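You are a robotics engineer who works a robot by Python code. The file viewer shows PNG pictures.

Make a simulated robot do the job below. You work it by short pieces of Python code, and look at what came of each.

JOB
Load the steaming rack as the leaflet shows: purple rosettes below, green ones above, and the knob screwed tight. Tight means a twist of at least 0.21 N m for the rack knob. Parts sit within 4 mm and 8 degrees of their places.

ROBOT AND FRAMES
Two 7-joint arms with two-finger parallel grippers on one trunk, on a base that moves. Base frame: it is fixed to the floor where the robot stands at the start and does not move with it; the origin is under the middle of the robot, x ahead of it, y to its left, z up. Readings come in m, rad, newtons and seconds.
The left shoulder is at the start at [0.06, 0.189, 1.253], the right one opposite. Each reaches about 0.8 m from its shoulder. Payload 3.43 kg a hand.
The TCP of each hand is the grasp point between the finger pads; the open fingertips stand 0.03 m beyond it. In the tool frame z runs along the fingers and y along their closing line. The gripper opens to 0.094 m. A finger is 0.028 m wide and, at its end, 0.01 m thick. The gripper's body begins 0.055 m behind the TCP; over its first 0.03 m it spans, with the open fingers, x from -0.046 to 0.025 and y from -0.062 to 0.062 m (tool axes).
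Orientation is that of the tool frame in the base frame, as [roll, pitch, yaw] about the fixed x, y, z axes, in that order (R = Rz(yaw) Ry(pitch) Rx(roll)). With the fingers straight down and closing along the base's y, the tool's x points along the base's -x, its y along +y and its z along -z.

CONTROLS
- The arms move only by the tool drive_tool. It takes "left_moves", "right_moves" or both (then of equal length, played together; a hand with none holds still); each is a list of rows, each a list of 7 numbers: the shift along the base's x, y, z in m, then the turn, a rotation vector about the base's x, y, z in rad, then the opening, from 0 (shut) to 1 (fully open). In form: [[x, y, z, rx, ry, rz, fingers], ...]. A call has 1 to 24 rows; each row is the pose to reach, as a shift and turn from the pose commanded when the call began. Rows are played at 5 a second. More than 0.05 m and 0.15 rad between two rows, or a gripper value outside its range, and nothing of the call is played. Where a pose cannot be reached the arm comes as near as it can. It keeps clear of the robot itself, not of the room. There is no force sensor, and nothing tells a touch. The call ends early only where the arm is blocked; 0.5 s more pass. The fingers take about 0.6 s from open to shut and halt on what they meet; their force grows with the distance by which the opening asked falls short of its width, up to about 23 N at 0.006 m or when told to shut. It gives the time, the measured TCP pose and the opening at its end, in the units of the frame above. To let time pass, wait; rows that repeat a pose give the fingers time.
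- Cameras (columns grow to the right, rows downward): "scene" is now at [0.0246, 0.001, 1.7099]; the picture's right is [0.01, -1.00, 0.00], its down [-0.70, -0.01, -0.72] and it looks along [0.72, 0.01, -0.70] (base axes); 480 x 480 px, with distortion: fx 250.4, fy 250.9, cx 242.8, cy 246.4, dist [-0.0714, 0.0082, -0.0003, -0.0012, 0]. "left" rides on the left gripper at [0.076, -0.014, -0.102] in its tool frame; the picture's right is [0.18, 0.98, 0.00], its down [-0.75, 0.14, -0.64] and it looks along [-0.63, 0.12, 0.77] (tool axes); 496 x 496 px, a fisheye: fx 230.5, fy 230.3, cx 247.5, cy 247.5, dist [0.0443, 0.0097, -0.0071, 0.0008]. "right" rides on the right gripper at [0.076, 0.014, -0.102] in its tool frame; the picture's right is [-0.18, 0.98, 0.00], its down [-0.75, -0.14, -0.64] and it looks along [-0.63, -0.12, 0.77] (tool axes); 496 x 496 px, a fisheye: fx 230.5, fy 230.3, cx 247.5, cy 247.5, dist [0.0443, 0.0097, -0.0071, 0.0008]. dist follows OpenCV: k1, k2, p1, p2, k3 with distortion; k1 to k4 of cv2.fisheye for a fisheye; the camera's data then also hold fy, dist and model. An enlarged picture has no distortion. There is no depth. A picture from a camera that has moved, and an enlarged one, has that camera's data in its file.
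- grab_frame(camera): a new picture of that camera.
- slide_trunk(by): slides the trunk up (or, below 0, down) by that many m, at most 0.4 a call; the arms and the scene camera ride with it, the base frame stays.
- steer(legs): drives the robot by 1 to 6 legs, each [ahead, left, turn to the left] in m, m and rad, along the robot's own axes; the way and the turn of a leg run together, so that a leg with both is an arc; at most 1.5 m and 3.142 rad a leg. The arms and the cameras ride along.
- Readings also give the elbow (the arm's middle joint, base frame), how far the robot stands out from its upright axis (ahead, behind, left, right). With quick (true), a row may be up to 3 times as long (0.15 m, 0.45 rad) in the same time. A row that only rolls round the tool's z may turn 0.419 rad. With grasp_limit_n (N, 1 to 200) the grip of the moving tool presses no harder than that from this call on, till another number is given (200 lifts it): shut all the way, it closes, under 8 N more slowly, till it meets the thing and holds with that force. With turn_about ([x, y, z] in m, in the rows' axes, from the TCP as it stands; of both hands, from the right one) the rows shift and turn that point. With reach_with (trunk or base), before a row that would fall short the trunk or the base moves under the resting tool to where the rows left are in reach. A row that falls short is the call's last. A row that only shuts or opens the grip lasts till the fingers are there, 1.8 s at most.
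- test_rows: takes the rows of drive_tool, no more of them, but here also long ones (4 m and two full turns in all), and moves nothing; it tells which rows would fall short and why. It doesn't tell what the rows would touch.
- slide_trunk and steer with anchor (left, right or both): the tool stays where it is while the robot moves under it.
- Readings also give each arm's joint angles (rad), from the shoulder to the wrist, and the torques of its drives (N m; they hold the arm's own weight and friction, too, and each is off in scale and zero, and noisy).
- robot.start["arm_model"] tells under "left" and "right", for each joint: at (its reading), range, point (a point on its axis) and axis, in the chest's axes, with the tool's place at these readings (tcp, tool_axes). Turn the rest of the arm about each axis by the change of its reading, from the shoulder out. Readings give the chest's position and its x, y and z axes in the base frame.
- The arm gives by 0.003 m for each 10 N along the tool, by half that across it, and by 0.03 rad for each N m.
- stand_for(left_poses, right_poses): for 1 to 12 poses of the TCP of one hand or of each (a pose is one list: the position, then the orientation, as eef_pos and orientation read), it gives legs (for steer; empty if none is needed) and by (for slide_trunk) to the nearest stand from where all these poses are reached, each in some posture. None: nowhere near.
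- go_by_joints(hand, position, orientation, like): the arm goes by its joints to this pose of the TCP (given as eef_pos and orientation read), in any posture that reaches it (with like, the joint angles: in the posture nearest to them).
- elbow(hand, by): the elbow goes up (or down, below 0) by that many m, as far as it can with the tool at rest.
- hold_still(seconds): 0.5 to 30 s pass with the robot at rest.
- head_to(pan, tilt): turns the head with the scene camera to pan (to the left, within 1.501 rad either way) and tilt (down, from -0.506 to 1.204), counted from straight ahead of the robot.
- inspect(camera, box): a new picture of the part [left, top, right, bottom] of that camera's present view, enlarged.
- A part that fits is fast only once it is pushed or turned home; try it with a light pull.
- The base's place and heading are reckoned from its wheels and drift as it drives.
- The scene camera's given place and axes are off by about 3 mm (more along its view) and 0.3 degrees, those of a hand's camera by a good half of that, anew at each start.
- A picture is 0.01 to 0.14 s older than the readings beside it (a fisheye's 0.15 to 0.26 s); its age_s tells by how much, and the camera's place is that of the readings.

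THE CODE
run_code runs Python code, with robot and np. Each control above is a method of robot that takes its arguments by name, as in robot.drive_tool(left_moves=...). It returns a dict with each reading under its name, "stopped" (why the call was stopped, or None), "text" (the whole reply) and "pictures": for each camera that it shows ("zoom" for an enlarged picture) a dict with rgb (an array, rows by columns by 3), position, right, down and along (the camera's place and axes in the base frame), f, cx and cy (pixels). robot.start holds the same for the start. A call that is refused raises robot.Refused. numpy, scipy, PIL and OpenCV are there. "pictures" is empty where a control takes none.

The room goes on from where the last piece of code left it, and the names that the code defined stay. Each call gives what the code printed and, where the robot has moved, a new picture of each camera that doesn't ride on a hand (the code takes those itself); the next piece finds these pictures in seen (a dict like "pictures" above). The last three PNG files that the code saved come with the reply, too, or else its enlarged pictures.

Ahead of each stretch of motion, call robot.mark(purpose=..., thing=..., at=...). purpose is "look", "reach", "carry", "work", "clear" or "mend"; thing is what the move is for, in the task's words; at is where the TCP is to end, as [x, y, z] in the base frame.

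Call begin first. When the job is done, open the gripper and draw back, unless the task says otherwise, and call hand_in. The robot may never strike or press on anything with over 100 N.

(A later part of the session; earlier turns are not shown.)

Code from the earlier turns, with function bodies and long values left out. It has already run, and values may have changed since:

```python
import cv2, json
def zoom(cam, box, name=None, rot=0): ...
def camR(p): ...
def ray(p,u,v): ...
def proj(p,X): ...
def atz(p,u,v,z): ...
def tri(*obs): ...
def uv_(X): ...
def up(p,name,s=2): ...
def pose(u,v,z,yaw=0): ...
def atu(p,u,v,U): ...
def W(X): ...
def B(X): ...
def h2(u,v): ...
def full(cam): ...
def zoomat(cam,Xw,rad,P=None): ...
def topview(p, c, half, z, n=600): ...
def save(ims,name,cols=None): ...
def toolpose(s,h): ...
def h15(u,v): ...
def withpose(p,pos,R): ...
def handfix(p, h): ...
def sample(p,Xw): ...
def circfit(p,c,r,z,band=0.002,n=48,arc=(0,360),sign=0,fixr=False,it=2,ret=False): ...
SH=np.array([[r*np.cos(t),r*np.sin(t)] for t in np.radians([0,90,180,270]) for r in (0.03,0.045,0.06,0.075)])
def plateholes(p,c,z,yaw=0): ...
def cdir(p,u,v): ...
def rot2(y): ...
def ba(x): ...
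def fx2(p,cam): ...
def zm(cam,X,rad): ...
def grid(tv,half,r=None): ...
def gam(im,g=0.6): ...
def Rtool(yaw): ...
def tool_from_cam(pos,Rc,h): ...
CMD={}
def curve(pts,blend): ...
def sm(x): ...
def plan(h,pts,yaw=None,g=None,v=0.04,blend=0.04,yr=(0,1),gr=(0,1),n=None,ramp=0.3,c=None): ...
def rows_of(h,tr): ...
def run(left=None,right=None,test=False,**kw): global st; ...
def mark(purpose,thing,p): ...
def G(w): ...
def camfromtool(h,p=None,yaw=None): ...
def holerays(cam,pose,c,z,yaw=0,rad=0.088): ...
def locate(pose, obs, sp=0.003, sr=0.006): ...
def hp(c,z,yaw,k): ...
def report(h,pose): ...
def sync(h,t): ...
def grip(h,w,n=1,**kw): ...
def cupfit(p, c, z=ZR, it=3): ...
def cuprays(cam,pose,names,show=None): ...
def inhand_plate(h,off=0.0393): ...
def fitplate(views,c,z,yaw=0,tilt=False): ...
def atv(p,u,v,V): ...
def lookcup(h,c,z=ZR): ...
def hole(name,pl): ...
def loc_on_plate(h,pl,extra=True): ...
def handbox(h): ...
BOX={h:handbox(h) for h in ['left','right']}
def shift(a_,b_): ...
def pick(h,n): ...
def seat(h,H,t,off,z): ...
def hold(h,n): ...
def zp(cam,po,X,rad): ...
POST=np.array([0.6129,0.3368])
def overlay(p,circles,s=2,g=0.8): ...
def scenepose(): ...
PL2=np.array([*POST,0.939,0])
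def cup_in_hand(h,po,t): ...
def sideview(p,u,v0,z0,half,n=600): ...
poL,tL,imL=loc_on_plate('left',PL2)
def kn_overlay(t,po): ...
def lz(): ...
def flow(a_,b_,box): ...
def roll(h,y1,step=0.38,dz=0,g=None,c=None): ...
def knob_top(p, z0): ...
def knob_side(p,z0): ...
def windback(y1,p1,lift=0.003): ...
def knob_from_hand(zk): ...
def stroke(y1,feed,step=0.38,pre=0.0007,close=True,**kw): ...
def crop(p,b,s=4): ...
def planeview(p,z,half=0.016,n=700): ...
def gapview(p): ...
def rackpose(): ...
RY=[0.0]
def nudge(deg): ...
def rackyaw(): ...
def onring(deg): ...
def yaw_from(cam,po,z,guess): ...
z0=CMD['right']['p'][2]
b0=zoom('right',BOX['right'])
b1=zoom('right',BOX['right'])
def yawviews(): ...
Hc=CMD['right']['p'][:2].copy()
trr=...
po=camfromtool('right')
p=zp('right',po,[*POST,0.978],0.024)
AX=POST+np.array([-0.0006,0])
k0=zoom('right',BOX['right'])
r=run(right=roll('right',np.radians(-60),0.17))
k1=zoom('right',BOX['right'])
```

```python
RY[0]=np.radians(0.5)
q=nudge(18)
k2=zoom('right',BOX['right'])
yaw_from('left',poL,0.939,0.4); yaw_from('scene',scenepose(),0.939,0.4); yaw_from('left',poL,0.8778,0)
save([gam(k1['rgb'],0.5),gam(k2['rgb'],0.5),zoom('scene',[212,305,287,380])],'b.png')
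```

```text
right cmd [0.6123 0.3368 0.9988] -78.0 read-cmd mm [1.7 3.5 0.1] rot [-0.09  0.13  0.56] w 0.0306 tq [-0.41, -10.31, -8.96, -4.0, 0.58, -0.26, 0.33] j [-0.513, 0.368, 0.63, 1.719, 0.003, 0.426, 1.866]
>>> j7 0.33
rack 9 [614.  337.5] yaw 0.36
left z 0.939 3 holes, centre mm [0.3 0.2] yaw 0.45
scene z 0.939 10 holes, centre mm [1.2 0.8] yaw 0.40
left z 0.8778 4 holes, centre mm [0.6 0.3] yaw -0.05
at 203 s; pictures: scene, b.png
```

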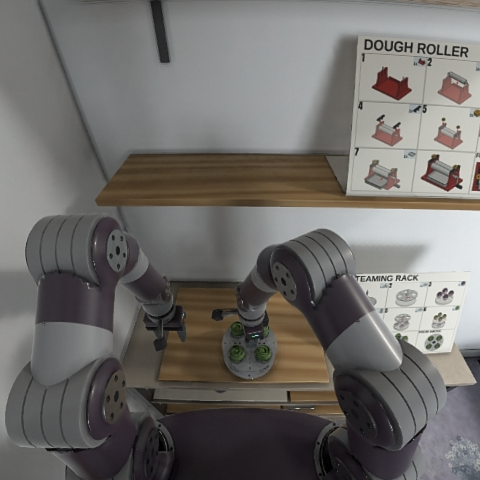

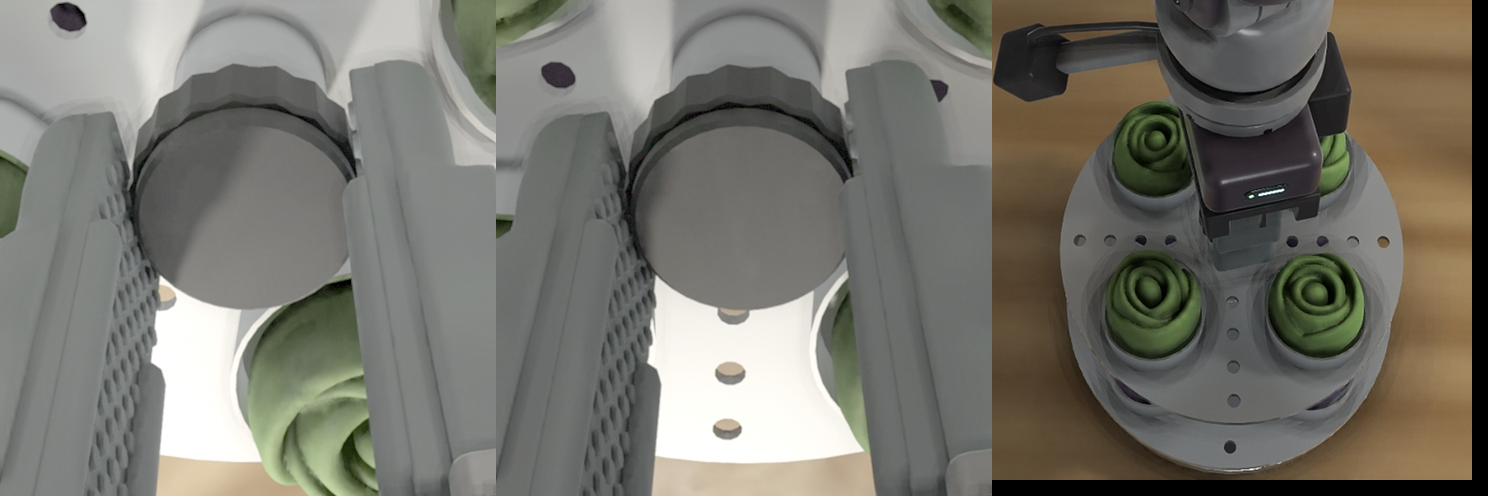

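```python
E=np.array([0.58,0.18,1.07])
mark('clear','knob',E)
r=grip('right',0.04)
trr=plan('right',[[*CMD['right']['p'][:2],1.06],E],blend=0.03,g=1.0,gr=(0.3,1),v=0.035)
run(right=trr+[trr[-1]])
poS=scenepose(); obs=[(hp(PL2,PL2[2],np.radians(0.4),k),d) for k,d in holerays('scene',poS,POST,0.939)]; poS=locate(poS,obs,0.002,0.002); print(len(obs),locate.rms)
PL2f=np.array([*POST,0.939,np.radians(0.4)])
poL2,_,_=loc_on_plate('left',PL2f); poR2,_,_=loc_on_plate('right',PL2f)
ims=[]
for cam,po in [('scene',poS),('left',poL2),('right',poR2)]:
    for n in ['FL','FR','BL','BR']:
        H=hole(n,np.array([*POST,0.939,0])); q=zp(cam,po,[*H,0.955],0.036)
        ims.append(grid(gam(topview(q,H,0.032,0.9552,370),0.8),0.032,[0.0246]))
save(ims,'a.png',4)
save([zoom('scene',[205,300,295,390]),zp('left',poL2,[*POST,0.92],0.1),zp('right',poR2,[*POST,0.92],0.1)],'b.png')
```

```text
right cmd [0.6123 0.3368 0.9988] -78.0 read-cmd mm [1.9 3.  0.8] rot [-0.11  0.25  0.44] w 0.0401 tq [-0.12, -9.82, -8.16, -3.53, -0.02, 0.02, 0.05] j [-0.515, 0.368, 0.628, 1.719, 0.003, 0.428, 1.869]
right cmd [0.58 0.18 1.07] -78.0 read-cmd mm [1.6 1.5 0.9] rot [-0.05  0.26  0.1 ] w 0.0941 tq [-0.32, -6.24, -7.47, -3.58, -0.1, -0.02, 0.05] j [-0.061, -0.002, 0.62, 2.051, -0.002, 0.475, 1.422]
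12 0.11753447190115747
6 holes rms 0.126
left tool in map [0.599  0.5591 1.0298] minus cmd mm [-0.9  0.6 -0.9] rot deg [-0.52  0.14  0.49]
5 holes rms 0.042
right tool in map [0.5804 0.1798 1.0712] minus cmd mm [ 0.4 -0.2  1.2] rot deg [0.   0.01 0.17]
at 206 s; pictures: scene, a.png, b.png
```

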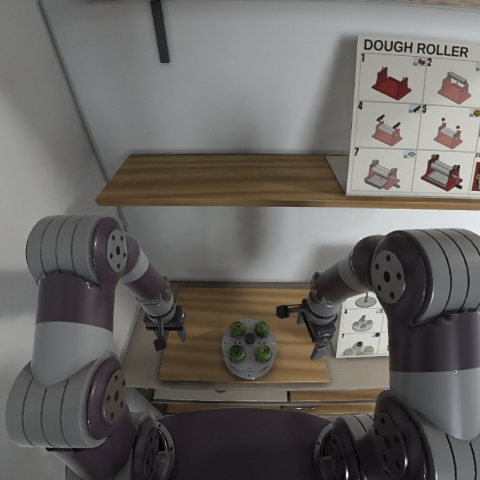

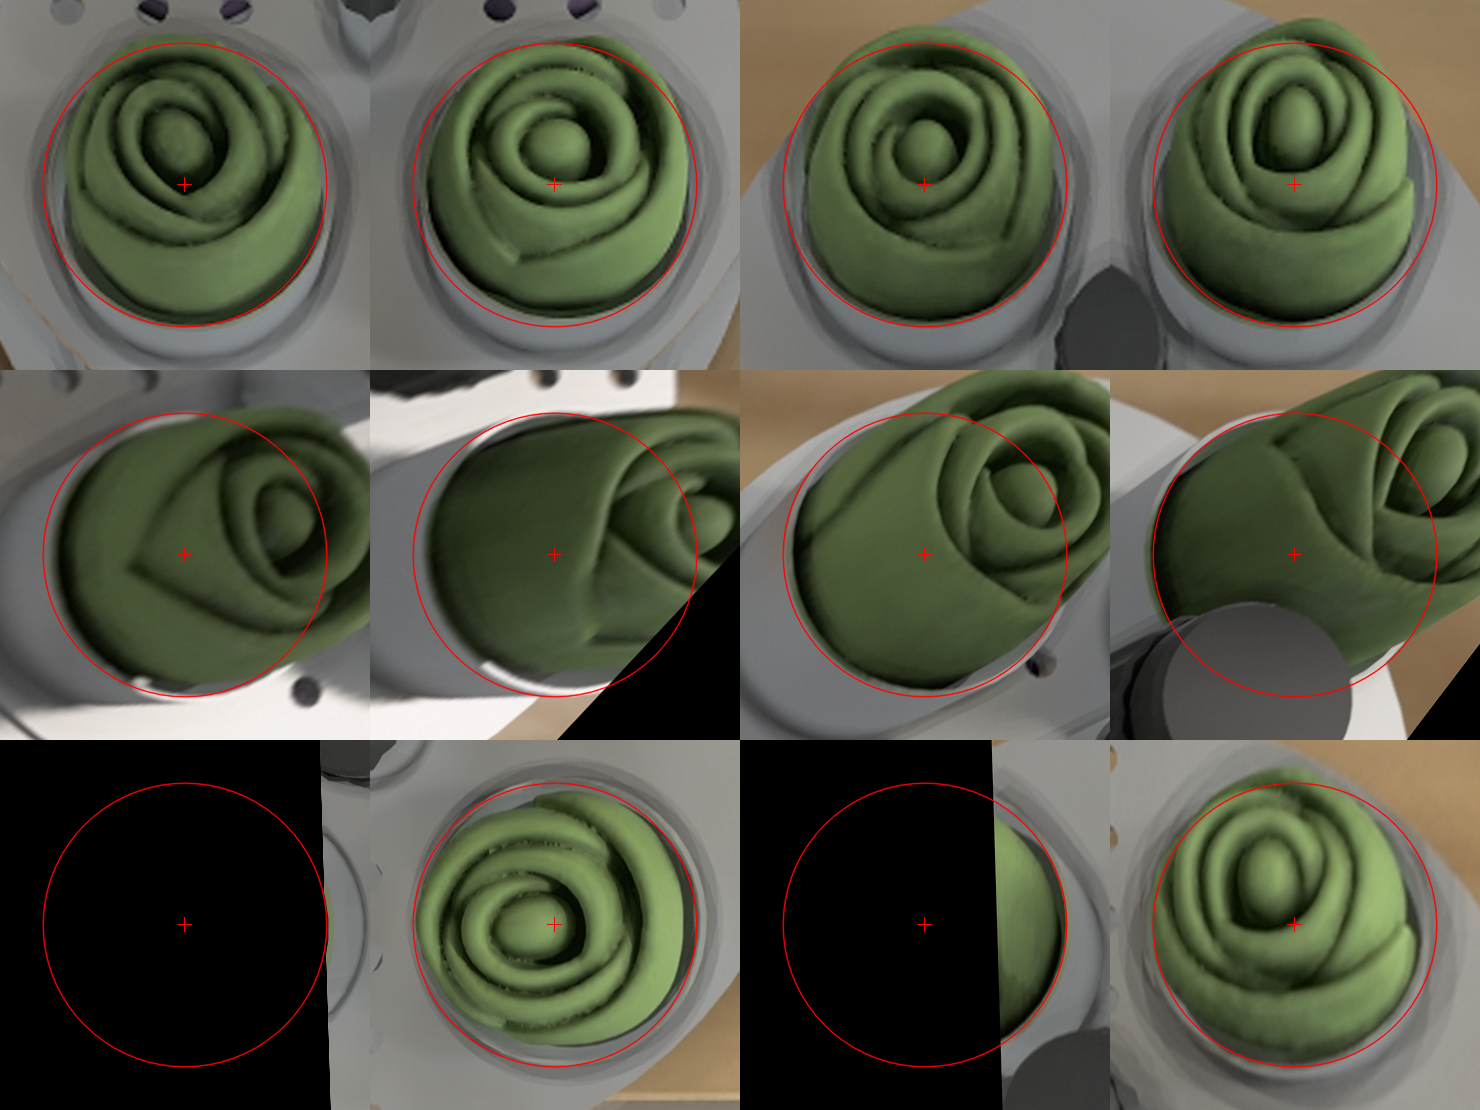

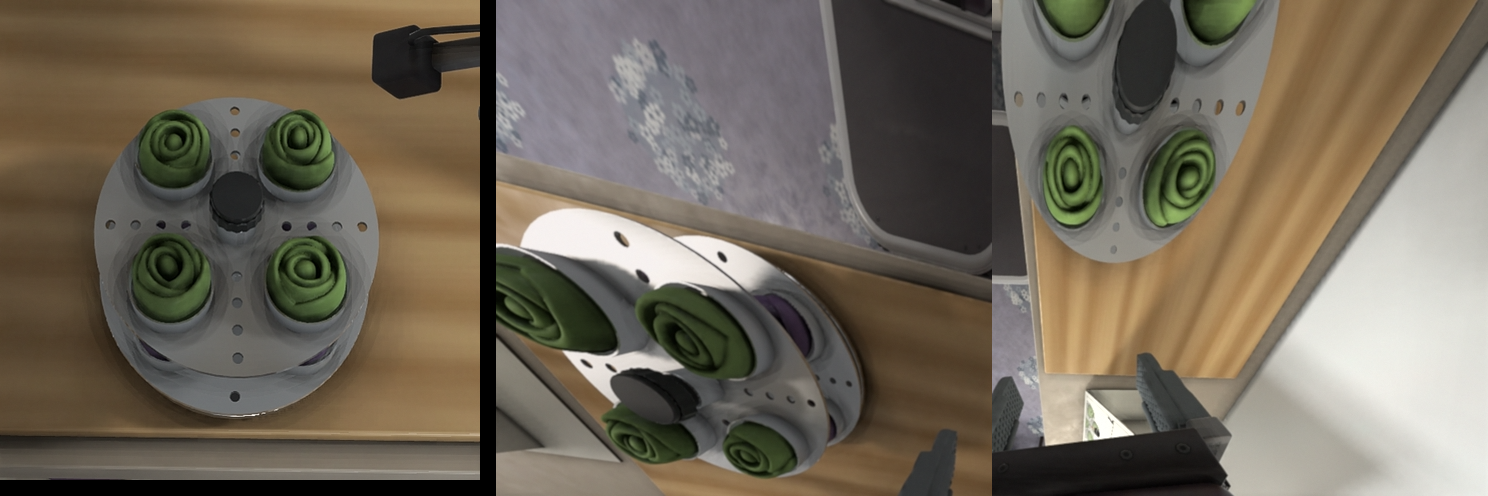

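Request:
hand_in()

```text
Handed in.
```

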